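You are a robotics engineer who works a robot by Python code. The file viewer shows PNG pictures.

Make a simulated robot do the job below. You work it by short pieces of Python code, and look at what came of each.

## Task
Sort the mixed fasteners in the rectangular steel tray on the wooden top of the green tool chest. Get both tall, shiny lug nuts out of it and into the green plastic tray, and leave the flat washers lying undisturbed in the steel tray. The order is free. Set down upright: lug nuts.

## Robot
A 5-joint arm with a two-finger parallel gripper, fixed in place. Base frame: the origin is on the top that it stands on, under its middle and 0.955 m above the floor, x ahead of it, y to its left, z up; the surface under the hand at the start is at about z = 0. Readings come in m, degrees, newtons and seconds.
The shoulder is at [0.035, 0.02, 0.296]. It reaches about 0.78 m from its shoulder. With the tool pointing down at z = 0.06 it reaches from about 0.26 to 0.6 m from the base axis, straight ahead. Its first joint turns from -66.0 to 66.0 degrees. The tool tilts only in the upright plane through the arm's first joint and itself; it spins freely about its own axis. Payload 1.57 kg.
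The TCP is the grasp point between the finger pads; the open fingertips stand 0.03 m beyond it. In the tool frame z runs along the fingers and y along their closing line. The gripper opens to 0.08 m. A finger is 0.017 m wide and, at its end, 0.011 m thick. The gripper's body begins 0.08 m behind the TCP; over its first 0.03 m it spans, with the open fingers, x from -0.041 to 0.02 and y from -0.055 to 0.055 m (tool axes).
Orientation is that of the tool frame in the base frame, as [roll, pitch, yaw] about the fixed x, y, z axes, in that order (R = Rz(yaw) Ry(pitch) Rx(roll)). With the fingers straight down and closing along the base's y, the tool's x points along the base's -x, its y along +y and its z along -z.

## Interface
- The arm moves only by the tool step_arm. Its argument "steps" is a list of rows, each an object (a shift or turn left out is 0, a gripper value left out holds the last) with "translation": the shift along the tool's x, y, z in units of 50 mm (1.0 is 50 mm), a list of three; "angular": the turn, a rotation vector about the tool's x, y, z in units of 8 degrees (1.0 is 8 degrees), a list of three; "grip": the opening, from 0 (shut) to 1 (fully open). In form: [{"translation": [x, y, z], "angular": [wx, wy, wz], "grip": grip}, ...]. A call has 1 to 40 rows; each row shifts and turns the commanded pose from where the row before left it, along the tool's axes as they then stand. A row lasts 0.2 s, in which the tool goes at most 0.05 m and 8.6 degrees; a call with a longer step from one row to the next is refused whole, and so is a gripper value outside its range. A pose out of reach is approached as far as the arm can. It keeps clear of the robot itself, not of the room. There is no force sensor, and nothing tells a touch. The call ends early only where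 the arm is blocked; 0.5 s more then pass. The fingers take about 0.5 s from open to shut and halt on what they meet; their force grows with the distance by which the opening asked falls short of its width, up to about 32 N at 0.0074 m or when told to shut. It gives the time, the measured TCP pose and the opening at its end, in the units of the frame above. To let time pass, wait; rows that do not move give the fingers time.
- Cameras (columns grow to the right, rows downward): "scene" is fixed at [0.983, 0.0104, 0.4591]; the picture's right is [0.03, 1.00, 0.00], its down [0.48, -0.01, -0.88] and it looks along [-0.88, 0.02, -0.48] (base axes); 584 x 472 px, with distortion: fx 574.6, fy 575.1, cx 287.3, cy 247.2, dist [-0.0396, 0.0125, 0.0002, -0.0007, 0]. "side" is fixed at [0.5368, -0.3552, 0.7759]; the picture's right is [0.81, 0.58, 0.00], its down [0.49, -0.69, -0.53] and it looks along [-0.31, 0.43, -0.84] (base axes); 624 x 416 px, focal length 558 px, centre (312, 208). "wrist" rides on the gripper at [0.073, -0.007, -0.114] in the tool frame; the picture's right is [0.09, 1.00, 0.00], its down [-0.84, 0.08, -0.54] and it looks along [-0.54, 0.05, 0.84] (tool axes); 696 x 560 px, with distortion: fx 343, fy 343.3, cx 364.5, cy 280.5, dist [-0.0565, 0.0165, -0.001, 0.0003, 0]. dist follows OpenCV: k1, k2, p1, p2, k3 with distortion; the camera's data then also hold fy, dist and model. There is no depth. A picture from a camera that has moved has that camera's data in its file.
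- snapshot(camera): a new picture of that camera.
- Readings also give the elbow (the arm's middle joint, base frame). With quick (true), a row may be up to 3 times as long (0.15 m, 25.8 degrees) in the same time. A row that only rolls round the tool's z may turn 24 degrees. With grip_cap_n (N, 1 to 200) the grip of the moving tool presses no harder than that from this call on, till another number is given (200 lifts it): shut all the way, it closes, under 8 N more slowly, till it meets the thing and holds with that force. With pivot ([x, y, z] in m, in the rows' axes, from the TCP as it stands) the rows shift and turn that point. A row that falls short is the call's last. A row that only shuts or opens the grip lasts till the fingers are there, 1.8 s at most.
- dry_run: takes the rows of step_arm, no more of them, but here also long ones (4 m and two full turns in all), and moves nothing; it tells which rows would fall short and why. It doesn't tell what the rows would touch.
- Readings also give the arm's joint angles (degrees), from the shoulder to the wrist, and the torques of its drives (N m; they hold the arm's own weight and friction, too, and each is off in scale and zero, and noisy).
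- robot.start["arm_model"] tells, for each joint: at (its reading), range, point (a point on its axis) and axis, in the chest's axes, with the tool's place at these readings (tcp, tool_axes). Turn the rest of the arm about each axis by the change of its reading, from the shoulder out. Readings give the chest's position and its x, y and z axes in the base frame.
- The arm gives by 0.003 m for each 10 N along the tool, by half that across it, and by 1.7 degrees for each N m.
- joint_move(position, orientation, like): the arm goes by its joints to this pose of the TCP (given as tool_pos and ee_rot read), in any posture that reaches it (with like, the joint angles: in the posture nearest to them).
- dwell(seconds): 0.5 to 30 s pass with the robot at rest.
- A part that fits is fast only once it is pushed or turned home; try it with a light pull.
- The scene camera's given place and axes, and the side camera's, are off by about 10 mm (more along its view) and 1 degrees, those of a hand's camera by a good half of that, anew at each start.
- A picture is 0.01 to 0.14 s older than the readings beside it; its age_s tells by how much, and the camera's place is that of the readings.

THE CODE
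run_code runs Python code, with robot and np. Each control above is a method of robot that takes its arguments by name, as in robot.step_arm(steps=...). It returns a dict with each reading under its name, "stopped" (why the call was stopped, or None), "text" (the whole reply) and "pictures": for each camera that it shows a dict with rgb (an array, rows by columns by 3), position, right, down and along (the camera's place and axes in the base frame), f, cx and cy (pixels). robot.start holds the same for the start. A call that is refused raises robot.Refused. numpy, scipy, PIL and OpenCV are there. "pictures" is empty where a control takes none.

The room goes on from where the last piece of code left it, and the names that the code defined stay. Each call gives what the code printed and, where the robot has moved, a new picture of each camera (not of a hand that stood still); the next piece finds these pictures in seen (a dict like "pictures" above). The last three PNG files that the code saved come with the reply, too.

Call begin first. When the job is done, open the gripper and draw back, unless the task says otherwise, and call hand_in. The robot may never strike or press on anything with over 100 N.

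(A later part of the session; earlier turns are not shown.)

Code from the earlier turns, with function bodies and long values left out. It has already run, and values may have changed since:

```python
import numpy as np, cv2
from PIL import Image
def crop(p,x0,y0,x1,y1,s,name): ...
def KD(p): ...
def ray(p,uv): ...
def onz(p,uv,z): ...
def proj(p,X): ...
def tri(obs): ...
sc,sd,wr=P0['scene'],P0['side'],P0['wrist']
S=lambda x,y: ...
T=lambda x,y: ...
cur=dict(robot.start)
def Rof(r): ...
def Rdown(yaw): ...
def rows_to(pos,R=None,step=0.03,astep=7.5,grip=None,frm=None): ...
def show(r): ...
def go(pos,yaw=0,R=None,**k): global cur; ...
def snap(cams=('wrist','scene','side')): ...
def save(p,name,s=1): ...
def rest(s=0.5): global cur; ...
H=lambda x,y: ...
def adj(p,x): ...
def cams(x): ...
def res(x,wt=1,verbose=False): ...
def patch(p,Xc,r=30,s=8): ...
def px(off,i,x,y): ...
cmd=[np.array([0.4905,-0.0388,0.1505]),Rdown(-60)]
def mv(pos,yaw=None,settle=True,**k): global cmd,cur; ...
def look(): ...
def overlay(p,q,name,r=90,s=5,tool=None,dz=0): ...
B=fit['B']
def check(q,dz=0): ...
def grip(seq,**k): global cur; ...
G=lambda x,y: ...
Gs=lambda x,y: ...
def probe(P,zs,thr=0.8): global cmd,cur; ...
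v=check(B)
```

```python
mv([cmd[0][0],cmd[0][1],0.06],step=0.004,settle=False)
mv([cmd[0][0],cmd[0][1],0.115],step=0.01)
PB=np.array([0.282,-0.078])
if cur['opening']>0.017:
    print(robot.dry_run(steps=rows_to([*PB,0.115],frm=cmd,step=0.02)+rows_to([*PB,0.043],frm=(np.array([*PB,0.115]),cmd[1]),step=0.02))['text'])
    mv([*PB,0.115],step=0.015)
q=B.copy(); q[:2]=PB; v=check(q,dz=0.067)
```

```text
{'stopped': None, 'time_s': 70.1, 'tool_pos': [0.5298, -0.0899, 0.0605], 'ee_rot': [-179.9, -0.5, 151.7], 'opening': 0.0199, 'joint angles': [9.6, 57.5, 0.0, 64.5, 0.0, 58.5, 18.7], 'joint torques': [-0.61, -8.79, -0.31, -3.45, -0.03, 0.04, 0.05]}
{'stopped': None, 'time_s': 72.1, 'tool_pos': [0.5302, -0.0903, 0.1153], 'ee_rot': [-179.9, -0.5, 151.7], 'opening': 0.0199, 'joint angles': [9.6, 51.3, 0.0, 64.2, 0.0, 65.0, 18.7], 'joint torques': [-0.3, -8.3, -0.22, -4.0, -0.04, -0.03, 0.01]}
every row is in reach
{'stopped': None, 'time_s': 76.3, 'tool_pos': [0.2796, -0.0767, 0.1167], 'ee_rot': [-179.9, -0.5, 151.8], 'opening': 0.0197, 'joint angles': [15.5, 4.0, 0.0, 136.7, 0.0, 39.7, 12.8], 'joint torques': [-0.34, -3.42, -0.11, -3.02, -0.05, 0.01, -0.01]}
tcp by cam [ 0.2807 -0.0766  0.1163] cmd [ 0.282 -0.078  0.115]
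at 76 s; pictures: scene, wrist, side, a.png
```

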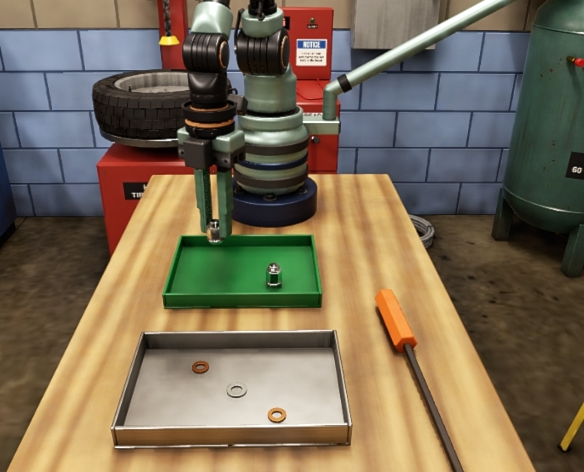

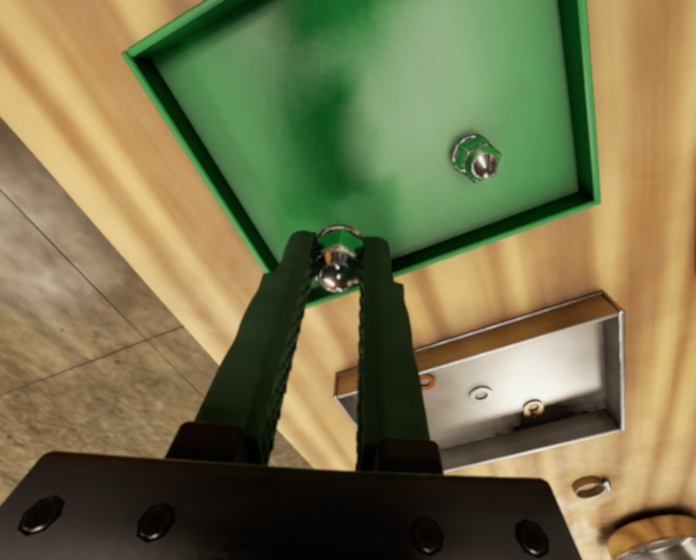

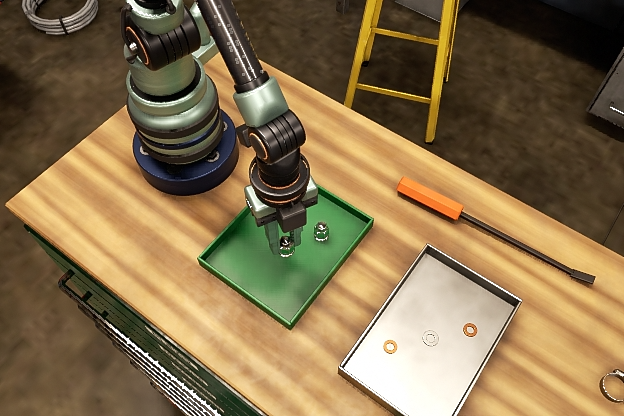

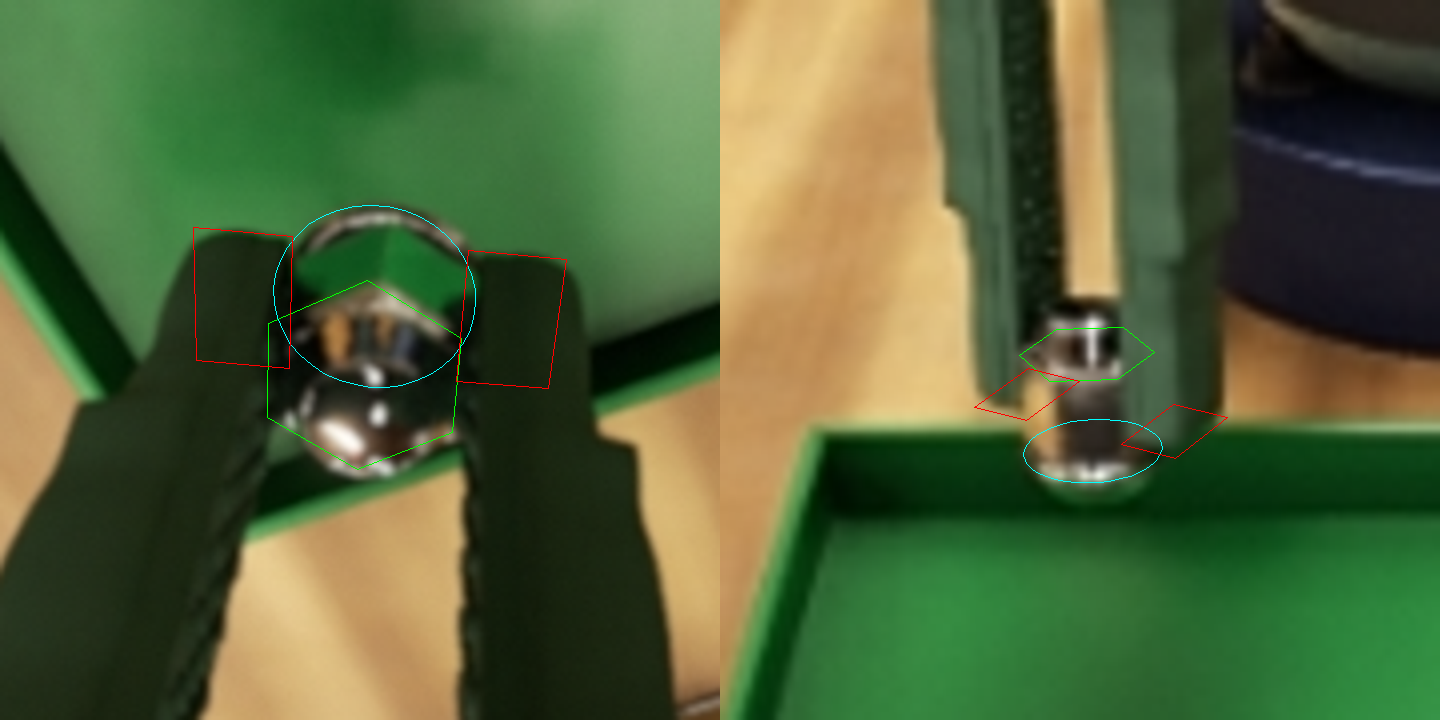

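```python
mv([*PB,0.06],step=0.008,settle=False)
mv([*PB,0.051],step=0.002)
probe(PB,[0.050,0.049,0.048,0.047,0.046,0.045,0.044],thr=0.45); v=check(q)
```

```text
{'stopped': None, 'time_s': 78.1, 'tool_pos': [0.2805, -0.079, 0.0611], 'ee_rot': [-179.9, -0.5, 151.8], 'opening': 0.0197, 'joint angles': [15.7, 16.8, 0.0, 136.7, 0.0, 26.9, 12.6], 'joint torques': [-0.39, -3.48, -0.25, -2.02, -0.05, -0.05, 0.0]}
{'stopped': None, 'time_s': 79.9, 'tool_pos': [0.2796, -0.0789, 0.0523], 'ee_rot': [-179.9, -0.5, 151.8], 'opening': 0.0197, 'joint angles': [15.7, 18.6, 0.0, 136.9, 0.0, 25.0, 12.7], 'joint torques': [-0.18, -4.22, -0.21, -2.14, -0.06, 0.03, -0.02]}
0.05 tcp [0.28, -0.0783, 0.051] cam [ 0.2809 -0.0781  0.0513] [-4.21  -2.215  0.02 ] 0.0197
0.049 tcp [0.281, -0.0802, 0.0492] cam [ 0.2814 -0.0791  0.0492] [-4.2325 -2.25    0.0175] 0.0197
0.048 tcp [0.2802, -0.0795, 0.0489] cam [ 0.2795 -0.0788  0.0491] [-4.21   -2.15    0.0175] 0.0196
0.047 tcp [0.28, -0.0792, 0.048] cam [ 0.28   -0.0791  0.047 ] [-4.2025 -2.1025  0.0075] 0.0196
0.046 tcp [0.2795, -0.0791, 0.048] cam [ 0.2795 -0.079   0.047 ] [-4.055  -2.035   0.0075] 0.0196
0.045 tcp [0.2797, -0.0792, 0.0479] cam [ 0.2797 -0.0791  0.0469] [-2.8575 -1.725  -0.23  ] 0.0196
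touch
tcp by cam [ 0.2797 -0.0791  0.0469] cmd [ 0.282 -0.078  0.045]
at 96 s; pictures: scene, wrist, side, a.png
```

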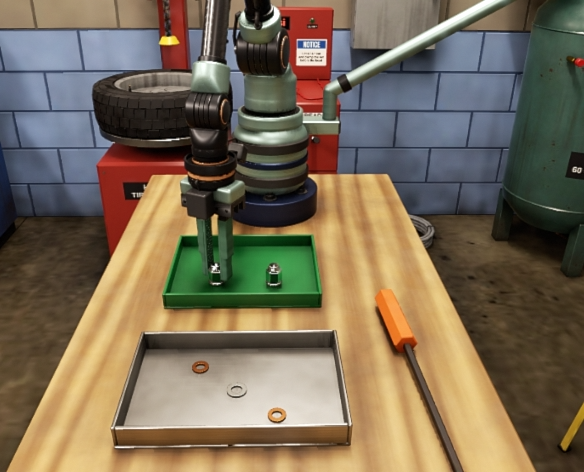

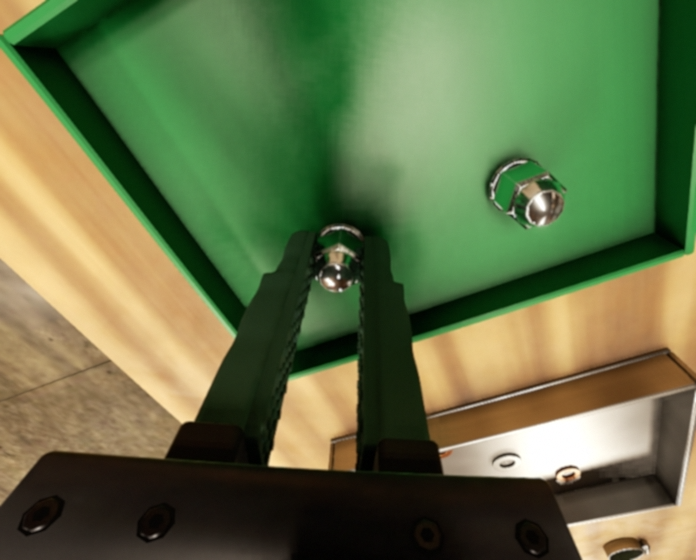

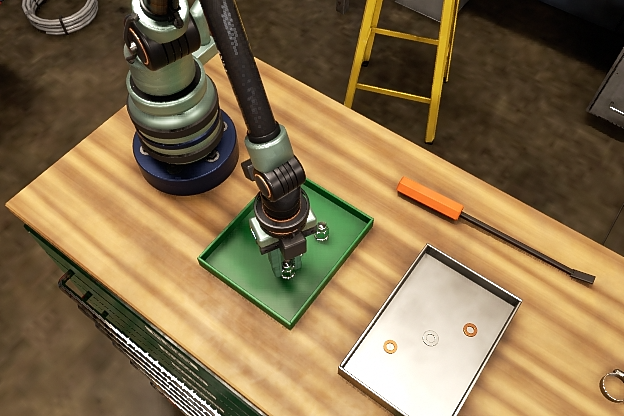

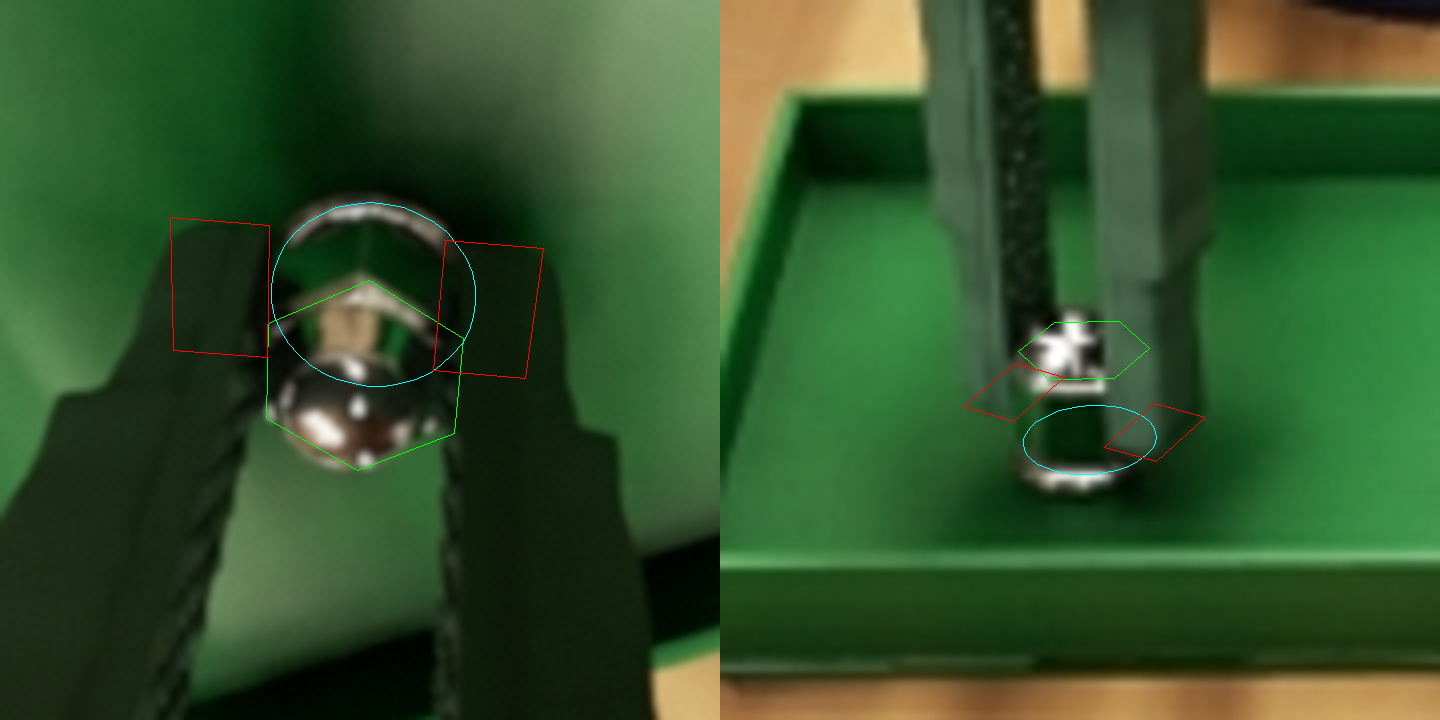

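```python
mv([*PB,0.046],step=0.001)
grip([0.29,0.33,0.38,0.44,0.52,0.6]); rest()
mv([*PB,0.08],step=0.006,settle=False); mv([*PB,0.13],step=0.012)
vv=look(); save(vv['w'],'c.png',1)
mv([0.33,0.15,0.25],0,step=0.025,grip=1.0); rest(2)
v=look()
a=np.hstack([np.asarray(p['rgb'])[220:460,100:370] for p in (sc,v['scene'])]).astype(np.uint8); Image.fromarray(cv2.resize(a,None,fx=2.8,fy=2.8,interpolation=cv2.INTER_CUBIC)).save('a.png')
a=np.hstack([np.asarray(p['rgb'])[155:416,190:535] for p in (sd,v['side'])]).astype(np.uint8); Image.fromarray(cv2.resize(a,None,fx=2.2,fy=2.2,interpolation=cv2.INTER_CUBIC)).save('b.png')
```

```text
{'stopped': None, 'time_s': 96.9, 'tool_pos': [0.2806, -0.0776, 0.0481], 'ee_rot': [-179.9, -0.5, 151.8], 'opening': 0.0196, 'joint angles': [15.7, 19.8, 0.0, 136.6, 0.0, 24.0, 12.6], 'joint torques': [0.12, -3.34, -0.21, -1.81, -0.02, -0.04, -0.03]}
{'stopped': None, 'time_s': 98.5, 'tool_pos': [0.2801, -0.0778, 0.0488], 'ee_rot': [-179.9, -0.5, 151.8], 'opening': 0.0477, 'joint angles': [15.6, 19.9, 0.0, 136.6, 0.0, 24.0, 12.6], 'joint torques': [-0.15, -4.02, -0.27, -1.89, -0.06, 0.04, -0.01]}
{'stopped': None, 'time_s': 99.0, 'tool_pos': [0.2801, -0.0778, 0.0489], 'ee_rot': [-179.9, -0.5, 151.8], 'opening': 0.0477, 'joint angles': [15.6, 19.9, 0.0, 136.6, 0.0, 24.0, 12.6], 'joint torques': [0.03, -3.91, -0.19, -2.03, -0.07, 0.0, 0.01]}
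{'stopped': None, 'time_s': 100.7, 'tool_pos': [0.2798, -0.0791, 0.0816], 'ee_rot': [-179.9, -0.5, 151.8], 'opening': 0.0477, 'joint angles': [15.8, 11.9, 0.0, 137.2, 0.0, 31.4, 12.5], 'joint torques': [-0.3, -3.26, -0.34, -2.67, -0.05, 0.05, -0.01]}
{'stopped': None, 'time_s': 102.6, 'tool_pos': [0.2804, -0.0799, 0.1317], 'ee_rot': [-179.9, -0.5, 151.8], 'opening': 0.0477, 'joint angles': [15.8, 1.5, 0.0, 135.7, 0.0, 43.3, 12.5], 'joint torques': [-0.25, -2.96, -0.12, -3.13, -0.08, -0.03, -0.01]}
tcp by cam [ 0.281  -0.0792  0.133 ] cmd [ 0.282 -0.078  0.13 ]
{'stopped': None, 'time_s': 105.7, 'tool_pos': [0.33, 0.1508, 0.2499], 'ee_rot': [-179.9, -0.2, -179.7], 'opening': 0.0796, 'joint angles': [-24.6, 2.1, 0.0, 109.3, 0.0, 68.8, 24.4], 'joint torques': [-0.3, -4.46, -0.31, -3.75, -0.06, -0.01, 0.01]}
{'stopped': None, 'time_s': 107.7, 'tool_pos': [0.33, 0.1507, 0.2499], 'ee_rot': [-179.9, -0.2, -179.7], 'opening': 0.0796, 'joint angles': [-24.6, 2.1, 0.0, 109.3, 0.0, 68.8, 24.4], 'joint torques': [-0.17, -4.24, -0.12, -3.93, -0.04, 0.0, -0.01]}
tcp by cam [0.3303 0.1513 0.2485] cmd [0.33 0.15 0.25]
at 108 s; pictures: scene, wrist, side, c.png, a.png, b.png
```

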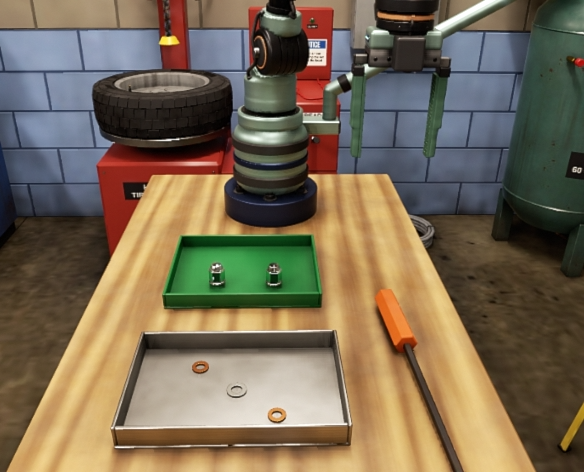

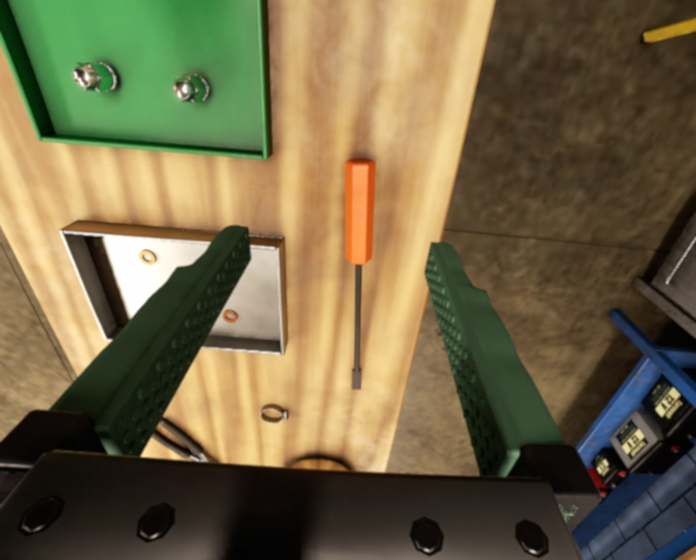

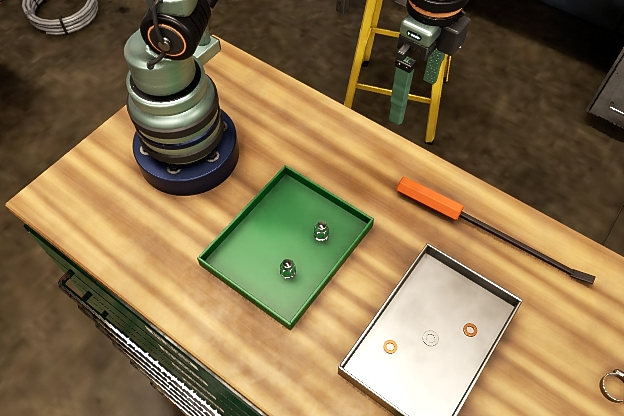

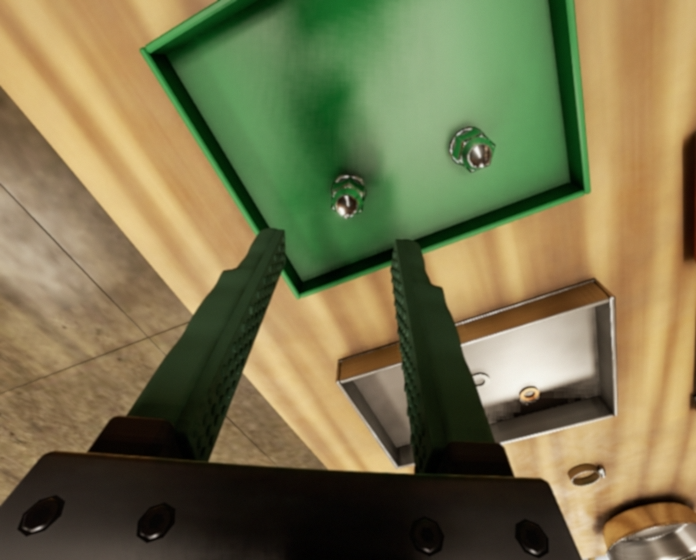

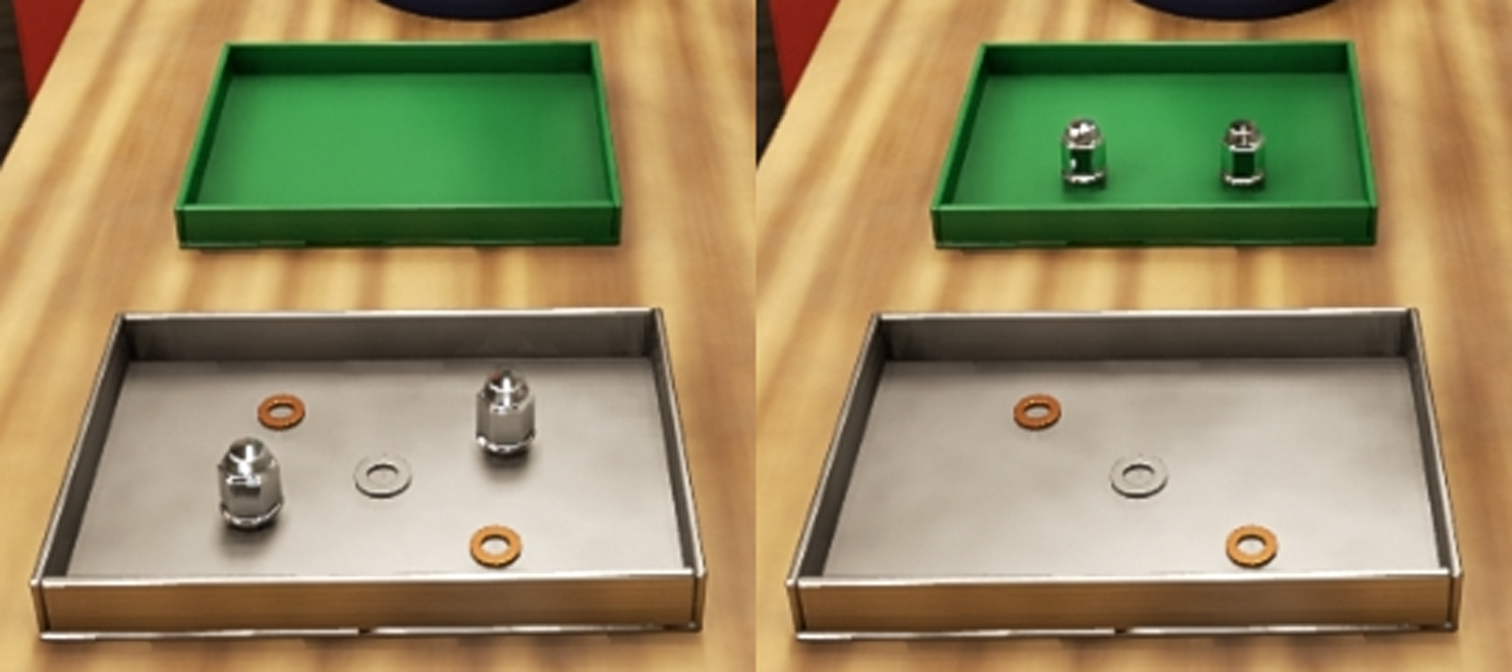

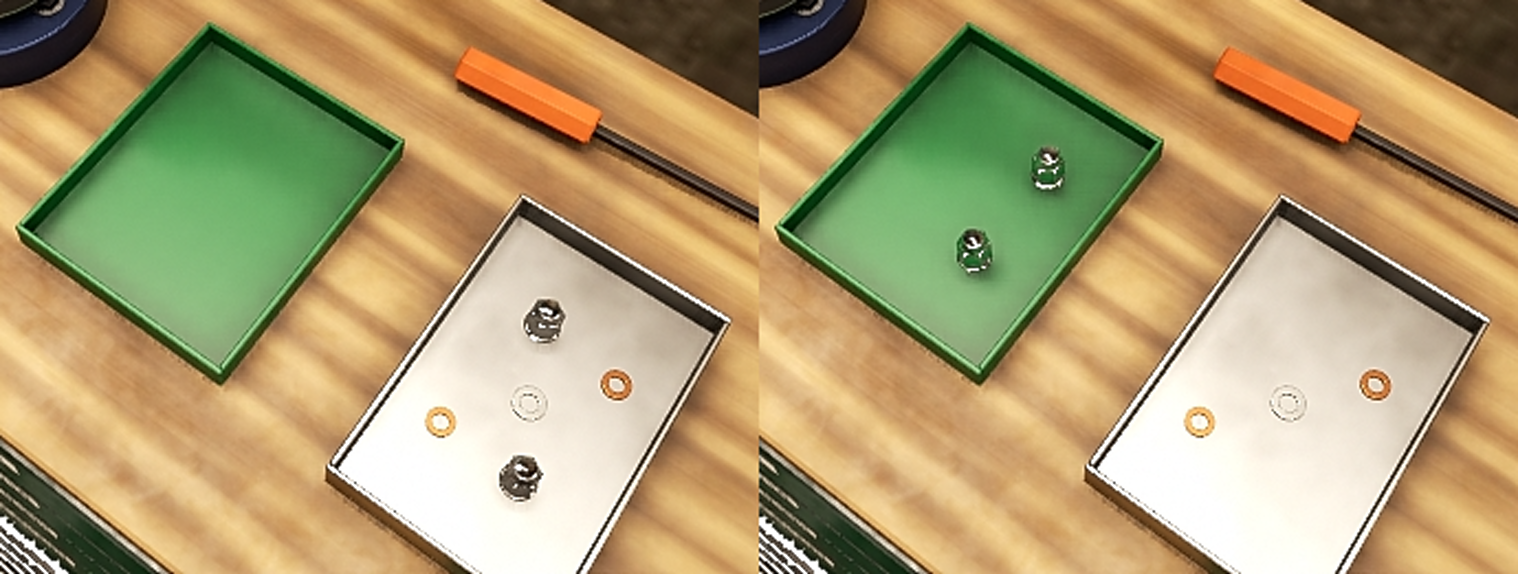

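Request:
hand_in()

```text
Handed in.
```

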